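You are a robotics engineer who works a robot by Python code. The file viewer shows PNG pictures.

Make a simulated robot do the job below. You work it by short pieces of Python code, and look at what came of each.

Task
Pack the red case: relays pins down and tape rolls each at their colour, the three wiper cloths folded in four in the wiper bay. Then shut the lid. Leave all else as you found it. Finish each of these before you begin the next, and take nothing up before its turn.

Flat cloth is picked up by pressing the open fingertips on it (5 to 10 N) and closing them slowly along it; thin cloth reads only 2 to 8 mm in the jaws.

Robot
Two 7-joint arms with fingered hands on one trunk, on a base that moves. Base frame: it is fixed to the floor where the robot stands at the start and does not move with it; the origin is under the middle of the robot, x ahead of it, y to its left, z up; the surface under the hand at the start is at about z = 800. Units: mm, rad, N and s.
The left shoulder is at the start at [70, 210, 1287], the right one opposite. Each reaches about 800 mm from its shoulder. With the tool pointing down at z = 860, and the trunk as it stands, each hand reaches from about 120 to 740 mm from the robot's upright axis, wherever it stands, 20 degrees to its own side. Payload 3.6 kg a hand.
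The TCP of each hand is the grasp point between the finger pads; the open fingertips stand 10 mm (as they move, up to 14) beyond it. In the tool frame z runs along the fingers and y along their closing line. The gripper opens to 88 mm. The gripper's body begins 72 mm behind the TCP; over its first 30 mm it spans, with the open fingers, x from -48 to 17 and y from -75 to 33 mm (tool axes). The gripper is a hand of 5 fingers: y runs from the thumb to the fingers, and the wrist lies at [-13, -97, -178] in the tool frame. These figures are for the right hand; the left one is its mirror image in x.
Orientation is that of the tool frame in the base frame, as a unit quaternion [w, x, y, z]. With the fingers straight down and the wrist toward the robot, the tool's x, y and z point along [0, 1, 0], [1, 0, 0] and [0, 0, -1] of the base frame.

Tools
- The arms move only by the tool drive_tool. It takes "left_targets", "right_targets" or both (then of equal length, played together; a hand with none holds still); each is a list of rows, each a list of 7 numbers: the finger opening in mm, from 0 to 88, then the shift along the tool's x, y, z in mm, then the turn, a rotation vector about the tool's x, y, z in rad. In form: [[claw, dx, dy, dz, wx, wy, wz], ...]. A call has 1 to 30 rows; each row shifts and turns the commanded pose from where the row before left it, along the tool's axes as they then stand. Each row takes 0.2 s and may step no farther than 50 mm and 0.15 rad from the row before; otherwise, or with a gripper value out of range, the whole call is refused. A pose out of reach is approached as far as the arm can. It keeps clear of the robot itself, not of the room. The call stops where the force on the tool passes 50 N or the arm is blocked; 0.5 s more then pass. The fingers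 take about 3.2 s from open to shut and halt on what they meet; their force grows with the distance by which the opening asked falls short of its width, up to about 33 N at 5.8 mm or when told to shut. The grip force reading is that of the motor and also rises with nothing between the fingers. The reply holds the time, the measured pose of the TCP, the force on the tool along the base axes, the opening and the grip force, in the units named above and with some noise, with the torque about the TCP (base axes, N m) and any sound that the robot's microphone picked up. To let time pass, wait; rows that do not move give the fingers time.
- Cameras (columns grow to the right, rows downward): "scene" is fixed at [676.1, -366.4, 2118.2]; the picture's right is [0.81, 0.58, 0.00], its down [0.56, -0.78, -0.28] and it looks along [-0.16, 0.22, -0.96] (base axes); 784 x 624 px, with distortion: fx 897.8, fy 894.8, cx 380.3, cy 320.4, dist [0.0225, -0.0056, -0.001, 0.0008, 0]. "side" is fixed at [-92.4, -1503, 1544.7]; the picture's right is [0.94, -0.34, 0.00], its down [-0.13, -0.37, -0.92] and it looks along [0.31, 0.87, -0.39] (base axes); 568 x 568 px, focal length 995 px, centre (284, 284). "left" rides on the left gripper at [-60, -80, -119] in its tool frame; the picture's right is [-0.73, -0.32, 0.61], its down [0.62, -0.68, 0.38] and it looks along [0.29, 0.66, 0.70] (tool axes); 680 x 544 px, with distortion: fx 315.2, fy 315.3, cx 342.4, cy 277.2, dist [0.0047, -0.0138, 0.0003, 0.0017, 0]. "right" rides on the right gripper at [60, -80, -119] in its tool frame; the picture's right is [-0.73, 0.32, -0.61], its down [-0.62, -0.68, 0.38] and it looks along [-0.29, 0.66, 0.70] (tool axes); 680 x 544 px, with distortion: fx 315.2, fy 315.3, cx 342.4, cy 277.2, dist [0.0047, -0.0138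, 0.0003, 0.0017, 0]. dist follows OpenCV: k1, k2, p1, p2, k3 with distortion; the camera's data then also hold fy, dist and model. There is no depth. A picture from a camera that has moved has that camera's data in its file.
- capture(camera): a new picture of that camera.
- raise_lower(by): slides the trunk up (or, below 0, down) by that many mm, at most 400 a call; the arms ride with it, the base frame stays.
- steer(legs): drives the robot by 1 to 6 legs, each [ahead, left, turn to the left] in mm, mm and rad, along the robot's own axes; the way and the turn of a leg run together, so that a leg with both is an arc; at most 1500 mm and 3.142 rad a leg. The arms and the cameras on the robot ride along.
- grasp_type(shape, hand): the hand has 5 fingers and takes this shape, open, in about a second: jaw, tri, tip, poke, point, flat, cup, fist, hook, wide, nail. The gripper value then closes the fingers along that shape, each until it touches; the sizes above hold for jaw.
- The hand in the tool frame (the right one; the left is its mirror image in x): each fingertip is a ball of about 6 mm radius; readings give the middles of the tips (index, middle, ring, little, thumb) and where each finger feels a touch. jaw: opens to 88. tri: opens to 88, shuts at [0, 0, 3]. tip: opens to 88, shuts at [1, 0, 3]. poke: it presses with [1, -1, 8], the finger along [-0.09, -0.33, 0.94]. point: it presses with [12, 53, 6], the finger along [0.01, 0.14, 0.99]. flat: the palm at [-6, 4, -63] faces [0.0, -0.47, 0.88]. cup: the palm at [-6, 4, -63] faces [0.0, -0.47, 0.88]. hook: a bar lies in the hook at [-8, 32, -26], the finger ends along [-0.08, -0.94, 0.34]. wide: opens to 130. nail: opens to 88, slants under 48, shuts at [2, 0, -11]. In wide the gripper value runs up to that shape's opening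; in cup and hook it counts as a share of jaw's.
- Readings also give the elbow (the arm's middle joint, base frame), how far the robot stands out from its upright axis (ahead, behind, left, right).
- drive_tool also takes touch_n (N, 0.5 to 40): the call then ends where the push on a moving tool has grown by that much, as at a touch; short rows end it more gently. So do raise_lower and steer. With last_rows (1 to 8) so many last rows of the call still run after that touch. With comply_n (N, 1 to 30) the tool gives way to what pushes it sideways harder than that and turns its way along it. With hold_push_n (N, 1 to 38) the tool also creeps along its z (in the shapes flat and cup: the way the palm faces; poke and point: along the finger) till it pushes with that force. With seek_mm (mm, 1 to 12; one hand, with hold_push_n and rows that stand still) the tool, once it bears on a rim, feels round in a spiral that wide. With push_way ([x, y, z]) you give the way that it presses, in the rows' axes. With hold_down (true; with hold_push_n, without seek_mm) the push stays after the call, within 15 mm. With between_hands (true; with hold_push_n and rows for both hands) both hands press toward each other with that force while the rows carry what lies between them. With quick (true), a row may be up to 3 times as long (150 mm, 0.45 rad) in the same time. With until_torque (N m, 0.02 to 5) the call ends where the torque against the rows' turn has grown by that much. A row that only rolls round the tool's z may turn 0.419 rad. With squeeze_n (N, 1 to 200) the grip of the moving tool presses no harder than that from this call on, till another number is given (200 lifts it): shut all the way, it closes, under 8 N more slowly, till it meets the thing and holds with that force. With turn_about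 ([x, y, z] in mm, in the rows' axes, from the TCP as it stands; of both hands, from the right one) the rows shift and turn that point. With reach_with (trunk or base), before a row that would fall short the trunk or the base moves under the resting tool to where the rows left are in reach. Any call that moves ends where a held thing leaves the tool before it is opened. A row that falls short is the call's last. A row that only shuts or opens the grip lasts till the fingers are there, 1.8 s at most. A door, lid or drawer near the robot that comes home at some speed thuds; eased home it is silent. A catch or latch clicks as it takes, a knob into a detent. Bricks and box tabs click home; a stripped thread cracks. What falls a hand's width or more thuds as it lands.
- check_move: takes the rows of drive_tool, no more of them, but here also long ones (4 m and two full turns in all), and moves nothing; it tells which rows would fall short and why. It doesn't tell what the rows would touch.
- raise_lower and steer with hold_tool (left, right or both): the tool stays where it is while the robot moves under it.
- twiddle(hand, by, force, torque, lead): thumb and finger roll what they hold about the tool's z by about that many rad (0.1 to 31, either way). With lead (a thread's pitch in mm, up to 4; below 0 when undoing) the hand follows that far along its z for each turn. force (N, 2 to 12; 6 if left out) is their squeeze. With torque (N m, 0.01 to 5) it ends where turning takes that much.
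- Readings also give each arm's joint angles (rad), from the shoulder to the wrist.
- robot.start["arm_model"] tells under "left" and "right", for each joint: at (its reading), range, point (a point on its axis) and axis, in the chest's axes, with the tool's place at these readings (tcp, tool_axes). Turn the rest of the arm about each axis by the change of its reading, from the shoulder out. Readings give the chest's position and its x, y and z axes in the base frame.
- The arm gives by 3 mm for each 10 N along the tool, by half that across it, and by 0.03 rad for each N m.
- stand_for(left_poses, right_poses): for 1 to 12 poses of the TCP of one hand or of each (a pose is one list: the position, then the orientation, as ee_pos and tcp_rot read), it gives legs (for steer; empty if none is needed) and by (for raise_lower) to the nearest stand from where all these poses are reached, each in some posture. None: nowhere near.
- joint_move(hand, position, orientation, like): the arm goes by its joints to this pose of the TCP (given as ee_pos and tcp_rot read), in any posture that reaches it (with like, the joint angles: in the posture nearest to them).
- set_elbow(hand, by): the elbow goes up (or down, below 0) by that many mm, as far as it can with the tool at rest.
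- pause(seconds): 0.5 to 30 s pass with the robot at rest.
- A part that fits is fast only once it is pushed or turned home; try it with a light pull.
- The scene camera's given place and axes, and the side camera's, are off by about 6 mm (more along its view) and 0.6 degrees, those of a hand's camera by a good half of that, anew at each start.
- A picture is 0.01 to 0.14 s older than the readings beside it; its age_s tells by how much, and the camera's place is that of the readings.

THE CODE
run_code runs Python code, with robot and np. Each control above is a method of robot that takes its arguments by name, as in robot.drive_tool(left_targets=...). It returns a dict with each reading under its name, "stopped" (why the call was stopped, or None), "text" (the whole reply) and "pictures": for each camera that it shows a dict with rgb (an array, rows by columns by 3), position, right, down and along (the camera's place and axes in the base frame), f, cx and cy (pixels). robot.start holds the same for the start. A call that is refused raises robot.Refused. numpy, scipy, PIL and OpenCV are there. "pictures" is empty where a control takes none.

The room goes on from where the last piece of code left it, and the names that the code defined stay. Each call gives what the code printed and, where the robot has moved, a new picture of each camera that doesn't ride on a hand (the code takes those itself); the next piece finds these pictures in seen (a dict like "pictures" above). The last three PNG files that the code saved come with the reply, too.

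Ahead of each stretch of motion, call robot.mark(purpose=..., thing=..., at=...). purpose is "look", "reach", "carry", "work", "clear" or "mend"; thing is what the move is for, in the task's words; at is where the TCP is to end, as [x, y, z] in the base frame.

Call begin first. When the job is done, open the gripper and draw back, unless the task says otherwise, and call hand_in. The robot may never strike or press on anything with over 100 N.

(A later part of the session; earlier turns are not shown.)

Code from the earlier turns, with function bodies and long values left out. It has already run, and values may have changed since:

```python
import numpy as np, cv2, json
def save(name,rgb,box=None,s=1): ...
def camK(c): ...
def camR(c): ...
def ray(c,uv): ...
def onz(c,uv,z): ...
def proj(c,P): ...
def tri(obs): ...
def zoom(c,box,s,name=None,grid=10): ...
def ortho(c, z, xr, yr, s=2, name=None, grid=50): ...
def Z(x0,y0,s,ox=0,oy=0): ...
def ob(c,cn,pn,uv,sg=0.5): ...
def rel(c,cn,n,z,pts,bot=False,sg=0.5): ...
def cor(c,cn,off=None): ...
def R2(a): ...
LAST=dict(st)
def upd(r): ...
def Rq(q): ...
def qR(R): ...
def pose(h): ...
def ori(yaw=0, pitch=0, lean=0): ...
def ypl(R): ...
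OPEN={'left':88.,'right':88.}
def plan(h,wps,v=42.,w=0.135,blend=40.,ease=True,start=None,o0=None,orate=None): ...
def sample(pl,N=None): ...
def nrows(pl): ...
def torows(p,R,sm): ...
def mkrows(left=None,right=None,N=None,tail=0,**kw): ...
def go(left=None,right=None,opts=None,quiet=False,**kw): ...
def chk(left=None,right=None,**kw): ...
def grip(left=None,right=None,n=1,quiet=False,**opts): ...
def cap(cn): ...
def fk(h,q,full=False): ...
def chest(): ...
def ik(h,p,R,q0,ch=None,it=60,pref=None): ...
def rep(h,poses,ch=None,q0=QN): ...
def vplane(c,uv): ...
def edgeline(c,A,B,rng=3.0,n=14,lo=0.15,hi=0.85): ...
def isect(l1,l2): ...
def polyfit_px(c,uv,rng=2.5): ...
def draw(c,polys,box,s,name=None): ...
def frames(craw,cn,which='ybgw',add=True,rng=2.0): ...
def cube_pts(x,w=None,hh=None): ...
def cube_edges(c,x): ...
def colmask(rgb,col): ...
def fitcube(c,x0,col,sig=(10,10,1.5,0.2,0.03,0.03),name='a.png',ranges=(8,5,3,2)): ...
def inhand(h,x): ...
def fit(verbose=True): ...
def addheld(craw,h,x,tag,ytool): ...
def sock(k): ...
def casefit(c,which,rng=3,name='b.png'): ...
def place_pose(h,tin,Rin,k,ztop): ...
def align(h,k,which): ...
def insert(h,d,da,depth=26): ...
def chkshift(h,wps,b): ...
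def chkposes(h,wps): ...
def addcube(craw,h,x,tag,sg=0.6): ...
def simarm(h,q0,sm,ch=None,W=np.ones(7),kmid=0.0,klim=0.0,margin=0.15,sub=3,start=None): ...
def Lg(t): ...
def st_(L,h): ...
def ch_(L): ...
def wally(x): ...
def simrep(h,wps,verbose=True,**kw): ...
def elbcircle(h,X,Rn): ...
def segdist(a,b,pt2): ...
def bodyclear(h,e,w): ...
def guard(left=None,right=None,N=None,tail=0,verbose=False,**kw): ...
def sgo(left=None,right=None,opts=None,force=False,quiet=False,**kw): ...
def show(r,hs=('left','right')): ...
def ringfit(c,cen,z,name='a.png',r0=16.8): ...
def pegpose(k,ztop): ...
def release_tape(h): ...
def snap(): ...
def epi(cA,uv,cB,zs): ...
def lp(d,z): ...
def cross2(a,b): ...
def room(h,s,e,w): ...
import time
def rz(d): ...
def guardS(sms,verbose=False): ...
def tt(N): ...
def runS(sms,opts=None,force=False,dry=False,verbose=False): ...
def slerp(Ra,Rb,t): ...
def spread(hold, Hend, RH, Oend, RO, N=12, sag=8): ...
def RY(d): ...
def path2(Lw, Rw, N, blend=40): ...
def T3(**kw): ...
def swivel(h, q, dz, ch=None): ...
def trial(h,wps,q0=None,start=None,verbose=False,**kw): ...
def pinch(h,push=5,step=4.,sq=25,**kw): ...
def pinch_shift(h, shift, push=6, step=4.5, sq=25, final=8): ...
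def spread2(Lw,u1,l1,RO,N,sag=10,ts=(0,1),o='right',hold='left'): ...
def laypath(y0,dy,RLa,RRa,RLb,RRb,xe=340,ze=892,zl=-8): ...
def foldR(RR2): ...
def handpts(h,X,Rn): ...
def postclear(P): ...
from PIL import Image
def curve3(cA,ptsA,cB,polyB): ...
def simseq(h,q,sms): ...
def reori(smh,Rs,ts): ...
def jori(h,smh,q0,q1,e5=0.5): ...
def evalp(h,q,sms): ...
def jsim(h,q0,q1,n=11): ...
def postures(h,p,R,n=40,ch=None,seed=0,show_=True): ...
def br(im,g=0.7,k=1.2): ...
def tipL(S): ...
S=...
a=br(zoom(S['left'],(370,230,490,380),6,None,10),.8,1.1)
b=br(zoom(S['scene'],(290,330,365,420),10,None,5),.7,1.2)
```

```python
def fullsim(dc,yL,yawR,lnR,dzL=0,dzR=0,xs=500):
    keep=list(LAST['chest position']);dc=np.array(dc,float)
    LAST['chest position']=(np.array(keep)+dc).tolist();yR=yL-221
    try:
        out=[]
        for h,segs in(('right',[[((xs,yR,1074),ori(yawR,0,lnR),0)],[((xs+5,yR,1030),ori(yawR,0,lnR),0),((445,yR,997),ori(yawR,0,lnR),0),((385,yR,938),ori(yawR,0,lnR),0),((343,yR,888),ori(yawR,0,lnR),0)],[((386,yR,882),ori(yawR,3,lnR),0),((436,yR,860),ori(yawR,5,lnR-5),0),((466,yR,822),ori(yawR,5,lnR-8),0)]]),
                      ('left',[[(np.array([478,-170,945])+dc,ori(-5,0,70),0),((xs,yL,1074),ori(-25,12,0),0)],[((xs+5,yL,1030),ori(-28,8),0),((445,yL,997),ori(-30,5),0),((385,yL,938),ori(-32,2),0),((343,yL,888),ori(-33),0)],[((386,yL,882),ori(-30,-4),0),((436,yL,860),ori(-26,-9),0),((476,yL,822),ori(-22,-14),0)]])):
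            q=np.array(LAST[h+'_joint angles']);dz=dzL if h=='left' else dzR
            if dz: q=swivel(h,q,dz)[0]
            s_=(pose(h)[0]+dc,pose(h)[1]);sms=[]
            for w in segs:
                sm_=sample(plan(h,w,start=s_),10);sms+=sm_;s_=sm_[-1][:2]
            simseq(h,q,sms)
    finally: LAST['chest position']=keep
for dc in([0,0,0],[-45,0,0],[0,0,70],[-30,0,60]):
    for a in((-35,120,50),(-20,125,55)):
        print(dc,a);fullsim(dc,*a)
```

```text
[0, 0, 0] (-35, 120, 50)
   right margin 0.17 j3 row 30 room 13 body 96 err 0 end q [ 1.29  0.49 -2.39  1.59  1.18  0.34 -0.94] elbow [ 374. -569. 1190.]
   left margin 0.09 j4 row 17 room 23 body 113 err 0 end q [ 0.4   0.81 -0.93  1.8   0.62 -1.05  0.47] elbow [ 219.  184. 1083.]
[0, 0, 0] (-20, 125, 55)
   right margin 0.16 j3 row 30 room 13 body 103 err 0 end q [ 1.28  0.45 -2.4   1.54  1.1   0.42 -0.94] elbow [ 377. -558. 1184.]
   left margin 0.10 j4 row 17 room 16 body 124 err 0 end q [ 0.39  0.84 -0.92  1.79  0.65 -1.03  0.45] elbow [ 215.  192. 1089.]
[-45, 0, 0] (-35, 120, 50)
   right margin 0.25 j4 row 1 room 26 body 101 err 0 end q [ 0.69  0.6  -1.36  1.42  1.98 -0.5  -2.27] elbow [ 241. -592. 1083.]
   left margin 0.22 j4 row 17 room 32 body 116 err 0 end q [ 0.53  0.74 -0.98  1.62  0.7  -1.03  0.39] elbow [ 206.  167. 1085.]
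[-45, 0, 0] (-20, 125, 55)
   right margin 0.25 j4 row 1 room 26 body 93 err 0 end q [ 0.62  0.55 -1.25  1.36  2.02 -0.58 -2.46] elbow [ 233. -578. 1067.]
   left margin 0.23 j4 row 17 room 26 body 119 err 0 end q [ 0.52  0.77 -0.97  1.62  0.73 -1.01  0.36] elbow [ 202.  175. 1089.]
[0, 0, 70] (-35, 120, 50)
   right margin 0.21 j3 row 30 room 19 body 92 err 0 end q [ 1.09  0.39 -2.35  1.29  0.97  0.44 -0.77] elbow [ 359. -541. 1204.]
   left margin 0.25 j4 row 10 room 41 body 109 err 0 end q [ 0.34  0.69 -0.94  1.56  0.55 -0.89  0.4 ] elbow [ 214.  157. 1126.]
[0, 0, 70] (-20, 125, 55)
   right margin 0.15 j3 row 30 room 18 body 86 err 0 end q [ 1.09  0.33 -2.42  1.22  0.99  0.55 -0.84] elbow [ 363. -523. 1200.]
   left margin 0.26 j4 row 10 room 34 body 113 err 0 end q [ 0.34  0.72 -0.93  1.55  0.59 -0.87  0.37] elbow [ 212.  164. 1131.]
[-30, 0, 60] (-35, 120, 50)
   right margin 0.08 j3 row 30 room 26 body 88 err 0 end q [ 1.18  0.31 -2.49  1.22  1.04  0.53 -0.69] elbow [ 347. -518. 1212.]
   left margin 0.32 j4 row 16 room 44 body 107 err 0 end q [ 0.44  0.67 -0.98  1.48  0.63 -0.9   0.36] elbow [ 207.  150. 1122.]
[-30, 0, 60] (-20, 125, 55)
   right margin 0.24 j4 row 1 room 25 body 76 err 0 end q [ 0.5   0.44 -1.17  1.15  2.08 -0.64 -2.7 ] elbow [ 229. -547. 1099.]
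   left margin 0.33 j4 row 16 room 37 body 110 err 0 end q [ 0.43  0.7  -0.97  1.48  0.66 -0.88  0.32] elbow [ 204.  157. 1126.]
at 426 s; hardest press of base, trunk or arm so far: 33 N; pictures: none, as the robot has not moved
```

```python
Rp=ori(-4,0,72);Pp=np.array([477.5,-175.5,938.5]);G=Pp-2.5*Rp.apply([0,0,1])
robot.mark(purpose='reach',thing='teal wiper cloth, second corner',at=G.round(0).tolist())
sgo(left=[(G-38*Rp.apply([0,0,1]),Rp,22),(G,Rp,21)],v=22,blend=20)
time.sleep(1.5);S=snap()
a=br(zoom(S['left'],(280,260,430,410),6,None,10),.8,1.1);b=br(zoom(S['scene'],(300,320,390,410),10,None,5),.7,1.2)
Image.fromarray(np.hstack([a,b])).save('e.png')
```

```text
left: 6 rows, joint margin 0.64 (j4, row 1), room 91, worst swing 43, body 114, err 0, end q [ 0.07  0.71 -0.64  1.81  1.8  -0.34  0.12] elbow [ 156.  165. 1045.] OK
left t 427.9 [ 477.6 -173.   939.3] [-4.050e+00 -6.000e-02  7.193e+01] F [-2.2, 1.8, 1.9] open 22.1 grip 0.0 touch None
   elbows [155.0, 168.0, 1047.0] [345.0, -626.0, 1205.0]
at 428 s; hardest press of base, trunk or arm so far: 33 N; pictures: scene, side, e.png
```

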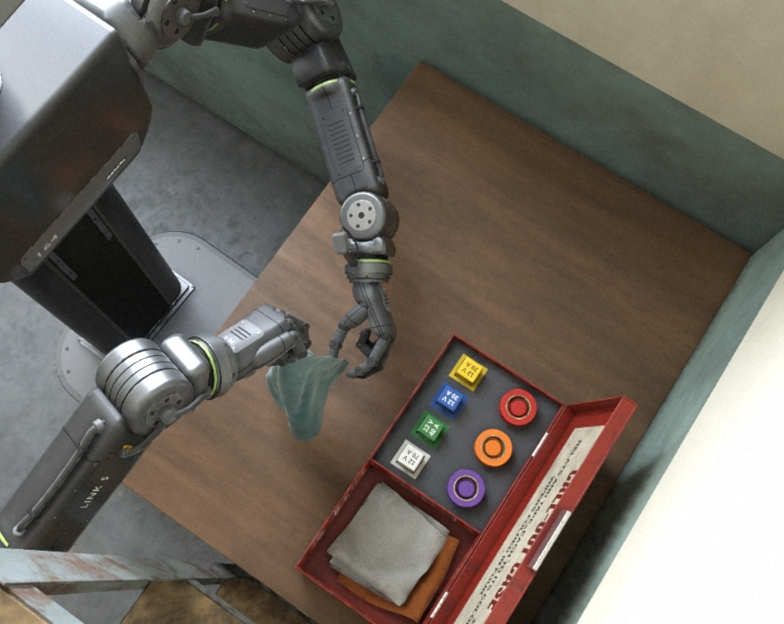

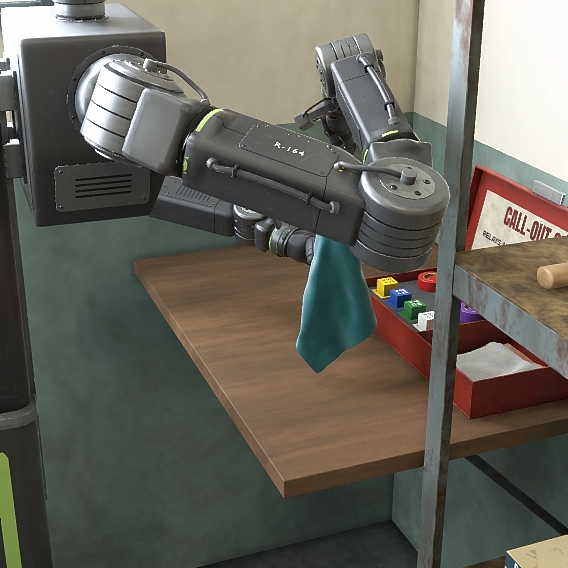

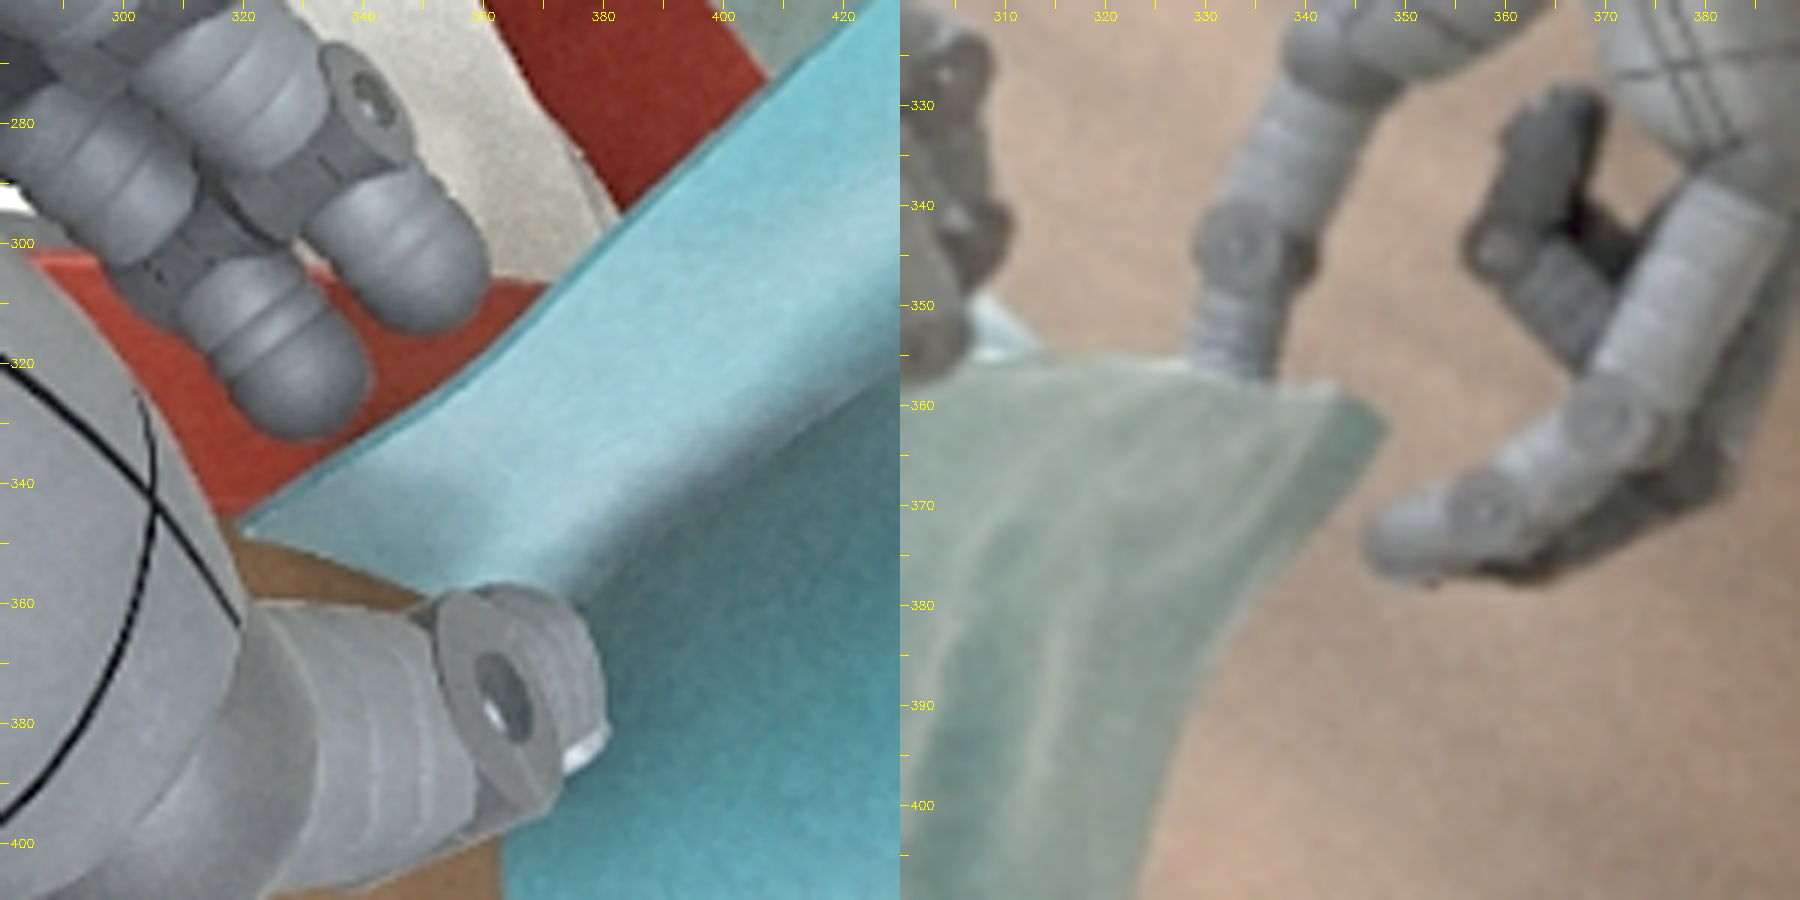

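```python
p,R=pose('left');c_=T3(left=(320,347),scene=(348.5,362.3));ct=R.inv().apply(c_-p);print(ct.round(1))
hu=curve3('left',[(340,333),(360,318),(378,301)],'scene',[(348.5,362.3),(343,358),(337,358.5),(327,356)]);print(R.inv().apply(hu-p).round(1))
d=np.clip(np.array([ct[0]-14,0,ct[2]+11]),-4,4);print(d)
rows=[[17,d[0]/2,0,d[2]/2,0,0,0],[12,d[0]/2,0,d[2]/2,0,0,0]]+[[o,0,0,0,0,0,0] for o in (7,2,0,0,0)]
r=upd(robot.drive_tool(left_targets=rows,squeeze_n=10));OPEN['left']=0;show(r,['left']);print(LAST['left_fingertips'])
S=snap()
a=br(zoom(S['left'],(280,260,430,410),6,None,10),.8,1.1);b=br(zoom(S['scene'],(300,320,390,410),10,None,5),.7,1.2)
Image.fromarray(np.hstack([a,b])).save('e.png')
print(np.linalg.norm(pose('left')[0]-pose('right')[0]))
```

```text
[ 479.7 -164.3  927.8] [[np.float64(-0.7), np.float64(-0.5)], [np.float64(-0.3), np.float64(0.0)]]
[13.7  1.5 -4.9]
(340, 333) [345.2 359.7] [ 476.5 -166.1  941.9] 0.0
(360, 318) [342.8 358. ] [ 474.8 -168.2  954.4] 0.0
(378, 301) [341.6 358.1] [ 475.3 -171.1  964.8] 0.0
[[ -0.4  -1.5  -7.3]
 [-12.9  -3.2  -9.1]
 [-23.7  -2.5  -9.6]]
[-0.30660599  0.          4.        ]
left t 432.0 [ 477.3 -176.7  938.2] [-4.050e+00 -6.000e-02  7.193e+01] F [-3.0, 1.9, 2.6] open 2.0 grip 9.8 touch None
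[[-7.4, 6.4, 2.6], [7.8, 3.7, 2.6], [20.9, -6.0, -52.8], [31.1, -5.9, -58.2], [-0.4, -3.6, 1.2]]
229.21225970702352
at 432 s; hardest press of base, trunk or arm so far: 33 N; pictures: scene, side, e.png
```

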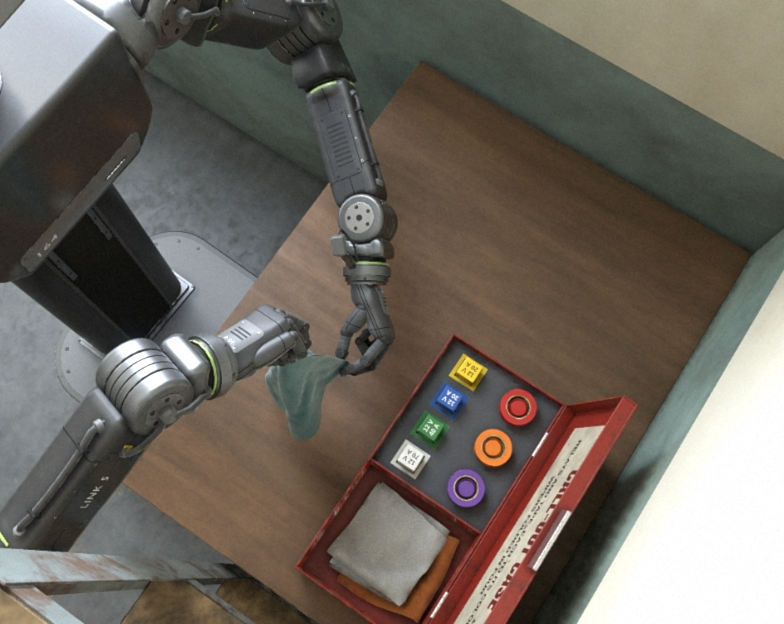

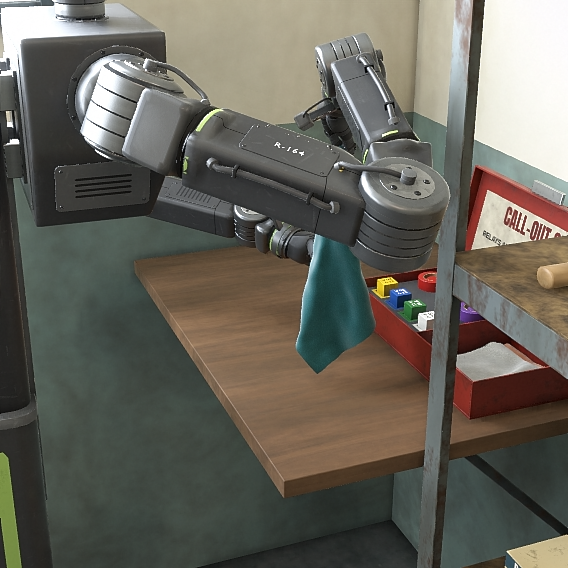

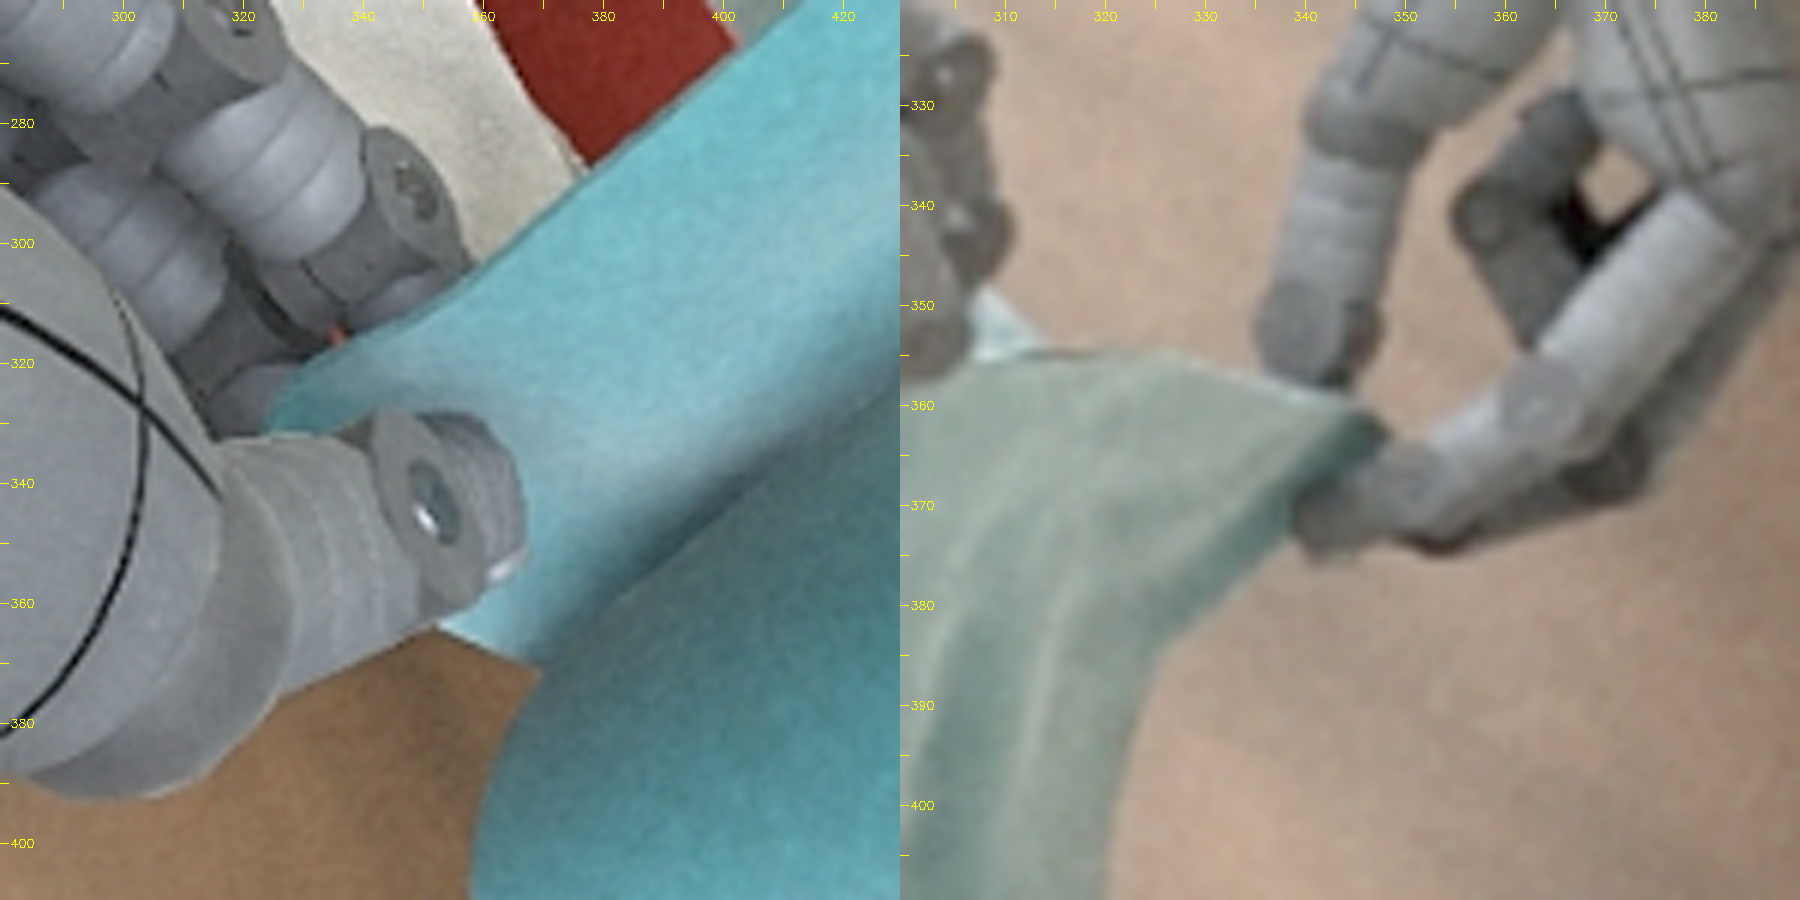

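```python
robot.mark(purpose='work',thing='teal wiper cloth (spread by two corners)',at=[505,-32,1078])
r=upd(robot.steer(legs=[[-45,0,0]]));show(r,['left','right']);print(chest()[0])
RRs=ori(122,0,52);RLs=ori(-25,12,0)
sm=spread2([((505,-252,1078),RRs,0)],(0,1,0),218,RLs,16,sag=12,o='left',hold='right')
runS(sm,dry=True,verbose=True)
```

```text
left t 433.9 [ 434.  -176.6  937.6] [-3.97 -0.23 71.87] F [-2.6, 0.4, 2.1] open 2.0 grip 9.8 touch None
right t 433.9 [ 418.7 -231.4 1159.5] [91.91  9.68 24.97] F [1.6, -0.2, -0.1] open 4.2 grip 9.5 touch None
[   1.9 -230.8 1287.1]
right: 16 rows, joint margin 0.24 (j4, row 1), room 22, worst swing 15, body 126, err 0, end q [ 0.99  0.78 -1.14  1.93  1.59 -0.71 -1.58] elbow [ 272. -639. 1167.] OK
    [ 422. -232. 1156.] [93. 10. 26.] [ 1.17  0.72 -1.07  2.27  1.22 -1.05 -0.27] [ 300. -626. 1203.]
    [ 428. -234. 1151.] [95.  9. 28.] [ 1.15  0.74 -1.08  2.26  1.22 -1.01 -0.35] [ 296. -629. 1200.]
    [ 434. -235. 1145.] [98.  9. 30.] [ 1.14  0.75 -1.08  2.24  1.23 -0.98 -0.43] [ 293. -632. 1197.]
    [ 440. -236. 1140.] [100.   9.  32.] [ 1.12  0.76 -1.09  2.22  1.24 -0.95 -0.51] [ 290. -634. 1195.]
    [ 446. -238. 1134.] [102.   8.  34.] [ 1.11  0.76 -1.1   2.2   1.25 -0.91 -0.59] [ 287. -636. 1192.]
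    [ 452. -239. 1128.] [104.   8.  36.] [ 1.1   0.77 -1.11  2.18  1.27 -0.88 -0.68] [ 285. -638. 1190.]
    [ 458. -241. 1123.] [106.   7.  38.] [ 1.09  0.78 -1.12  2.16  1.29 -0.85 -0.76] [ 282. -639. 1188.]
    [ 463. -242. 1117.] [108.   6.  40.] [ 1.07  0.78 -1.12  2.14  1.31 -0.82 -0.85] [ 280. -641. 1186.]
    [ 469. -244. 1112.] [110.   6.  42.] [ 1.06  0.79 -1.13  2.11  1.34 -0.8  -0.95] [ 278. -641. 1184.]
    [ 475. -245. 1106.] [112.   5.  43.] [ 1.05  0.79 -1.13  2.09  1.38 -0.77 -1.05] [ 277. -642. 1182.]
    [ 481. -246. 1100.] [114.   4.  45.] [ 1.04  0.79 -1.14  2.06  1.41 -0.75 -1.15] [ 275. -642. 1179.]
    [ 487. -248. 1095.] [116.   3.  47.] [ 1.03  0.79 -1.14  2.03  1.45 -0.74 -1.25] [ 274. -642. 1177.]
    [ 493. -249. 1089.] [118.   2.  49.] [ 1.02  0.79 -1.14  2.    1.5  -0.72 -1.36] [ 273. -641. 1174.]
    [ 499. -251. 1084.] [120.   1.  50.] [ 1.    0.78 -1.14  1.97  1.54 -0.71 -1.47] [ 273. -640. 1171.]
    [ 503. -252. 1080.] [121.   0.  52.] [ 0.99  0.78 -1.14  1.94  1.57 -0.71 -1.55] [ 272. -639. 1168.]
    [ 505. -252. 1078.] [122.  -0.  52.] [ 0.99  0.78 -1.14  1.93  1.59 -0.71 -1.58] [ 272. -639. 1167.]
left: 16 rows, joint margin 0.34 (j4, row 16), room 47, worst swing 32, body 118, err 0, end q [ 0.66  1.06 -0.7   2.17  0.86 -1.05  0.52] elbow [ 191.  238. 1170.] OK
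    [ 437. -168.  939.] [-4.  1. 70.] [ 0.11  0.75 -0.67  1.83  1.75 -0.32  0.17] [ 119.  174. 1054.]
    [ 442. -151.  944.] [-5.  2. 65.] [ 0.15  0.82 -0.7   1.85  1.67 -0.31  0.25] [ 127.  191. 1070.]
    [ 447. -135.  949.] [-6.  4. 60.] [ 0.2   0.88 -0.72  1.88  1.57 -0.32  0.33] [ 133.  204. 1086.]
    [ 452. -120.  956.] [-7.  5. 55.] [ 0.23  0.93 -0.73  1.91  1.46 -0.34  0.42] [ 137.  214. 1099.]
    [ 457. -107.  964.] [-9.  6. 50.] [ 0.25  0.97 -0.72  1.94  1.37 -0.38  0.48] [ 140.  222. 1110.]
    [462. -94. 972.] [-10.   7.  45.] [ 0.28  1.01 -0.71  1.96  1.28 -0.43  0.53] [ 142.  228. 1120.]
    [467. -83. 981.] [-11.   9.  40.] [ 0.3   1.03 -0.69  1.99  1.21 -0.48  0.56] [ 145.  233. 1129.]
    [472. -73. 991.] [-13.   9.  36.] [ 0.33  1.06 -0.68  2.02  1.15 -0.54  0.58] [ 147.  237. 1137.]
    [ 477.  -64. 1002.] [-14.  10.  31.] [ 0.37  1.08 -0.67  2.04  1.1  -0.6   0.59] [ 151.  240. 1144.]
    [ 482.  -56. 1013.] [-16.  11.  25.] [ 0.41  1.09 -0.67  2.07  1.05 -0.67  0.59] [ 155.  242. 1151.]
    [ 486.  -49. 1025.] [-18.  11.  20.] [ 0.45  1.1  -0.67  2.09  1.01 -0.74  0.59] [ 160.  244. 1156.]
    [ 491.  -43. 1037.] [-20.  12.  15.] [ 0.5   1.1  -0.67  2.12  0.97 -0.81  0.58] [ 166.  244. 1161.]
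    [ 496.  -39. 1050.] [-21.  12.  10.] [ 0.55  1.09 -0.68  2.14  0.93 -0.89  0.56] [ 173.  243. 1165.]
    [ 500.  -36. 1064.] [-23.  12.   5.] [ 0.6   1.08 -0.68  2.16  0.9  -0.97  0.54] [ 181.  241. 1168.]
    [ 504.  -34. 1074.] [-24.  12.   2.] [ 0.65  1.07 -0.69  2.17  0.87 -1.02  0.53] [ 188.  239. 1170.]
    [ 505.  -34. 1078.] [-25.  12.  -0.] [ 0.66  1.06 -0.7   2.17  0.86 -1.05  0.52] [ 191.  238. 1170.]
   right_targets max step 8.3 0.048
   left_targets max step 18.3 0.088
at 434 s; hardest press of base, trunk or arm so far: 33 N; pictures: scene, side
```

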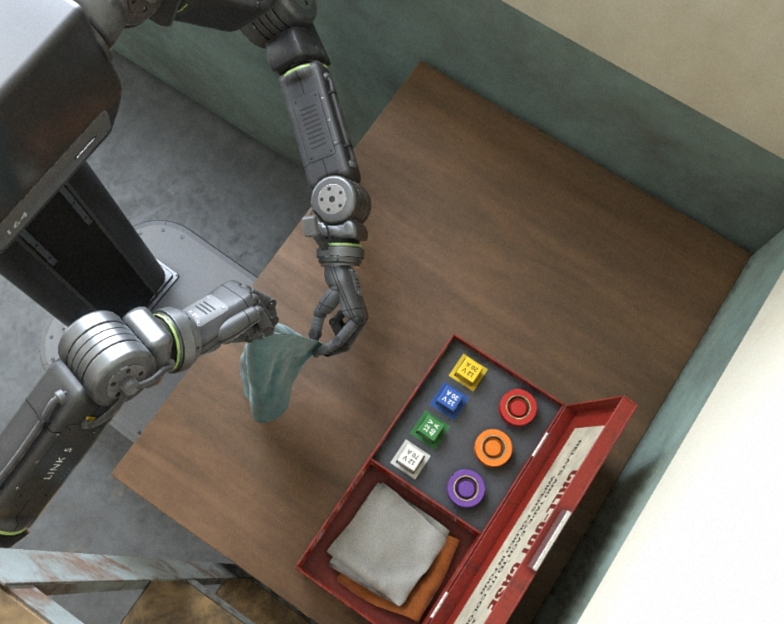

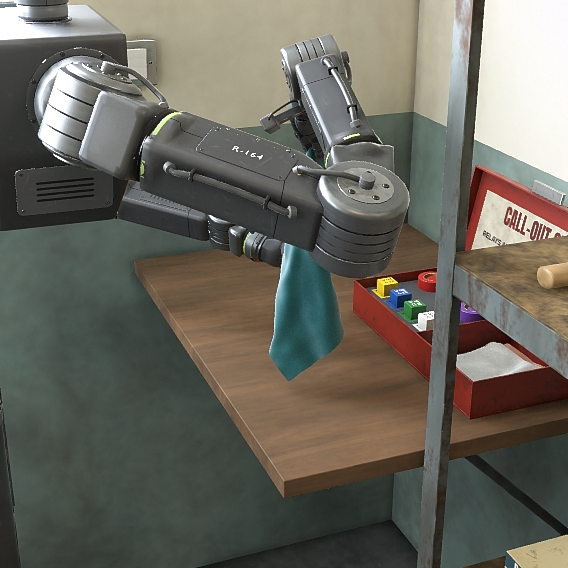

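```python
sm=spread2([((503,-241,1082),RRs,0)],(0,1,0),219,RLs,18,sag=12,ts=(0,.46,.8,1),o='left',hold='right')
runS(sm)
time.sleep(2);S=snap()
Image.fromarray(br(S['left']['rgb'],.85,1.05)).resize((1020,816)).save('l.png');Image.fromarray(br(S['right']['rgb'],.75,1.1)).resize((1020,816)).save('r.png')
Image.fromarray(br(zoom(S['side'],(260,170,420,370),5,None,10),.65,1.25)).save('d.png')
```

```text
right: 18 rows, joint margin 0.24 (j4, row 1), room 27, worst swing 20, body 125, err 0, end q [ 1.01  0.76 -1.15  1.94  1.55 -0.71 -1.53] elbow [ 278. -633. 1168.] OK
left: 18 rows, joint margin 0.34 (j4, row 18), room 35, worst swing 23, body 120, err 0, end q [ 0.65  1.1  -0.67  2.18  0.9  -1.03  0.49] elbow [ 183.  244. 1177.] OK
   right_targets max step 6.9 0.042
   left_targets max step 23.2 0.107
right t 441.2 [ 501.4 -240.1 1082.7] [ 1.2178e+02 -2.0000e-02  5.2060e+01] F [2.6, 0.4, 0.3] open 4.2 grip 10.2 touch None
left t 441.2 [ 501.7  -21.8 1082.8] [-25.05  12.13  -0.03] F [-0.1, -1.2, 0.6] open 2.2 grip 10.2 touch None
   elbows [179.0, 245.0, 1178.0] [275.0, -635.0, 1168.0]
at 443 s; hardest press of base, trunk or arm so far: 33 N; pictures: scene, side, l.png, r.png, d.png
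```

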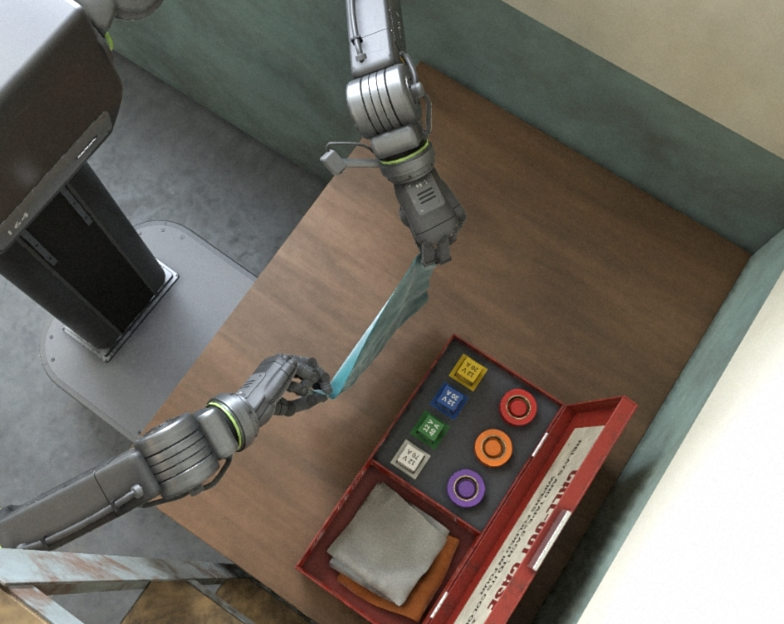

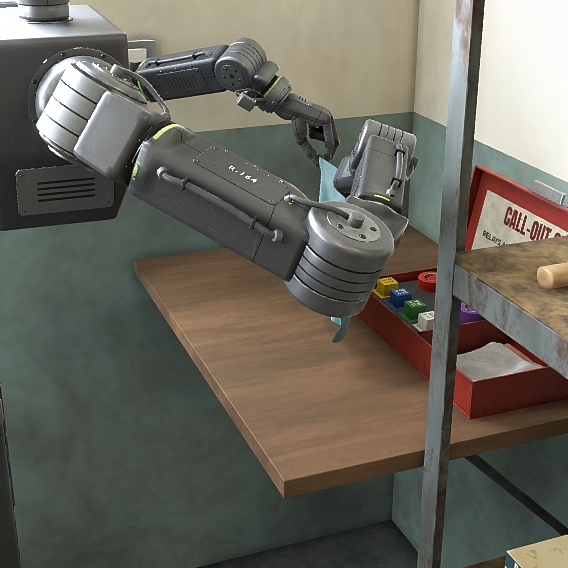

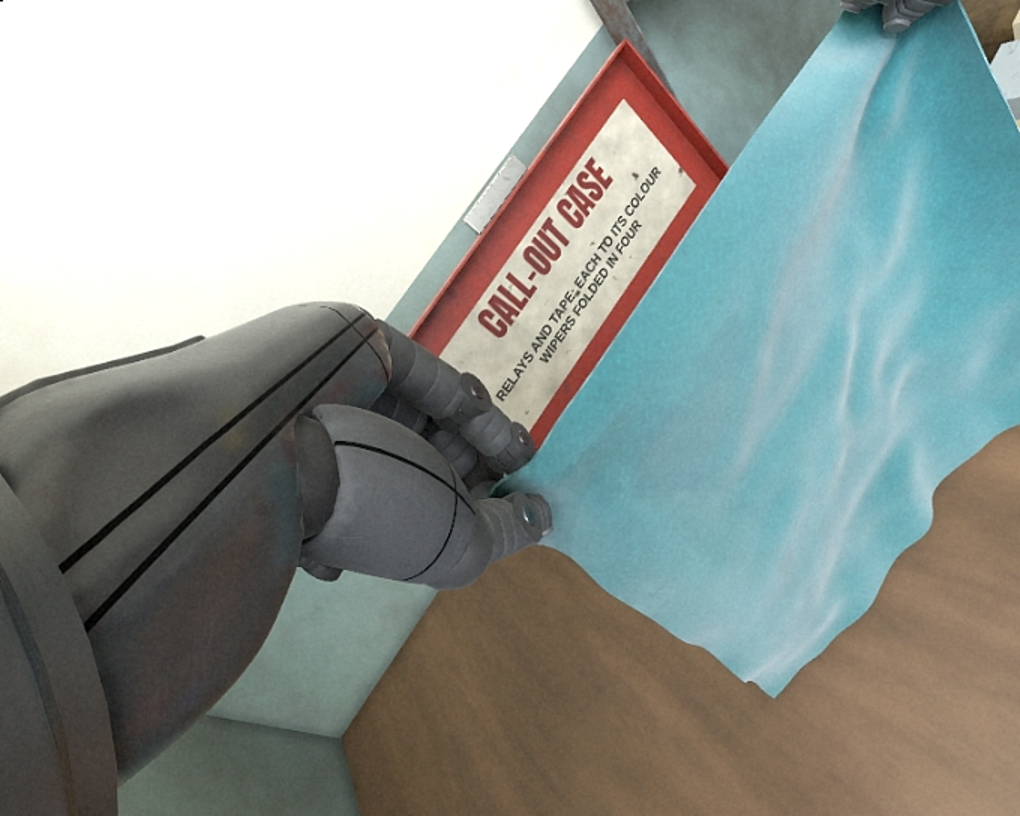

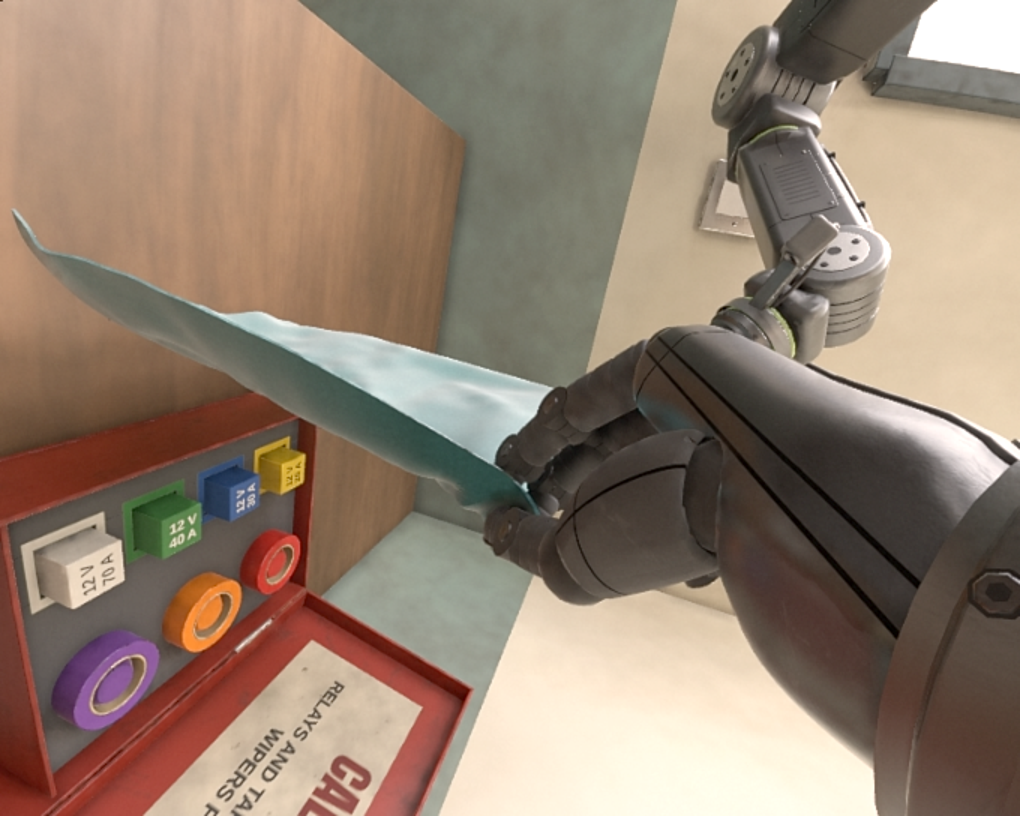

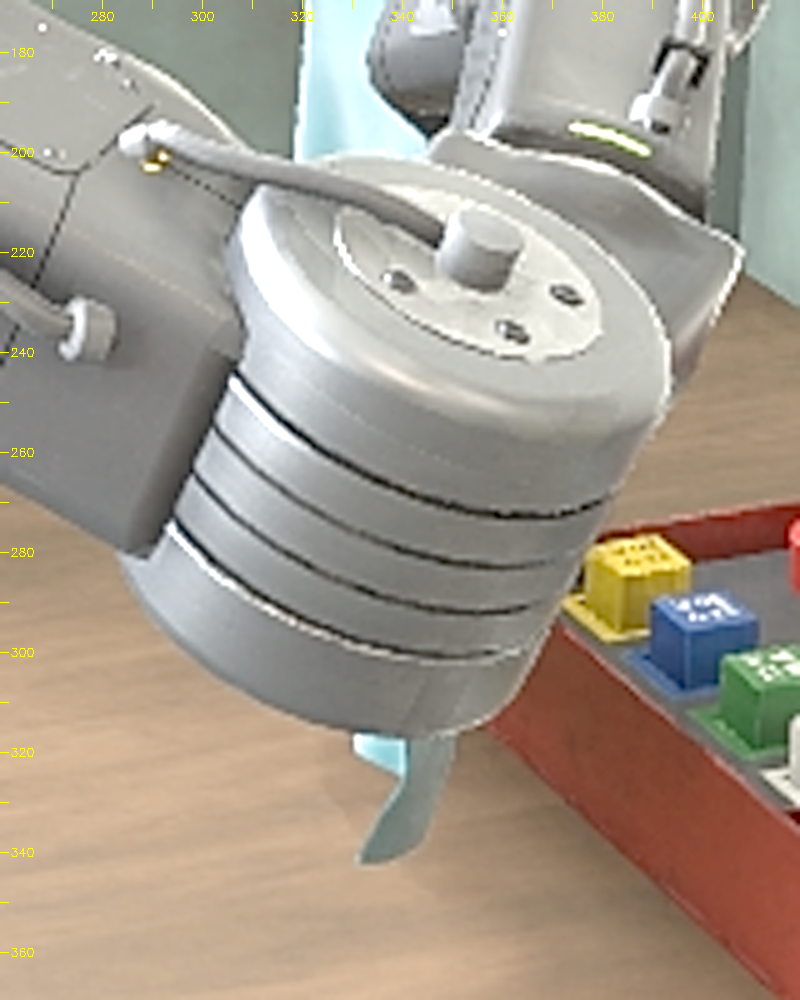

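```python
S=snap()
a=br(zoom(S['right'],(0,110,200,260),4,None,10),.7,1.1);b=br(zoom(S['side'],(315,300,365,350),12,None,5),.65,1.25)
Image.fromarray(np.hstack([a,b])).save('e.png')
Image.fromarray(br(zoom(S['scene'],(305,245,450,410),6,None,10),.65,1.25)).save('s.png')
Image.fromarray(br(zoom(S['left'],(470,250,680,480),4,None,10),.85,1.05)).save('l.png')
```

```text
at 443 s; hardest press of base, trunk or arm so far: 33 N; pictures: e.png, s.png, l.png
```

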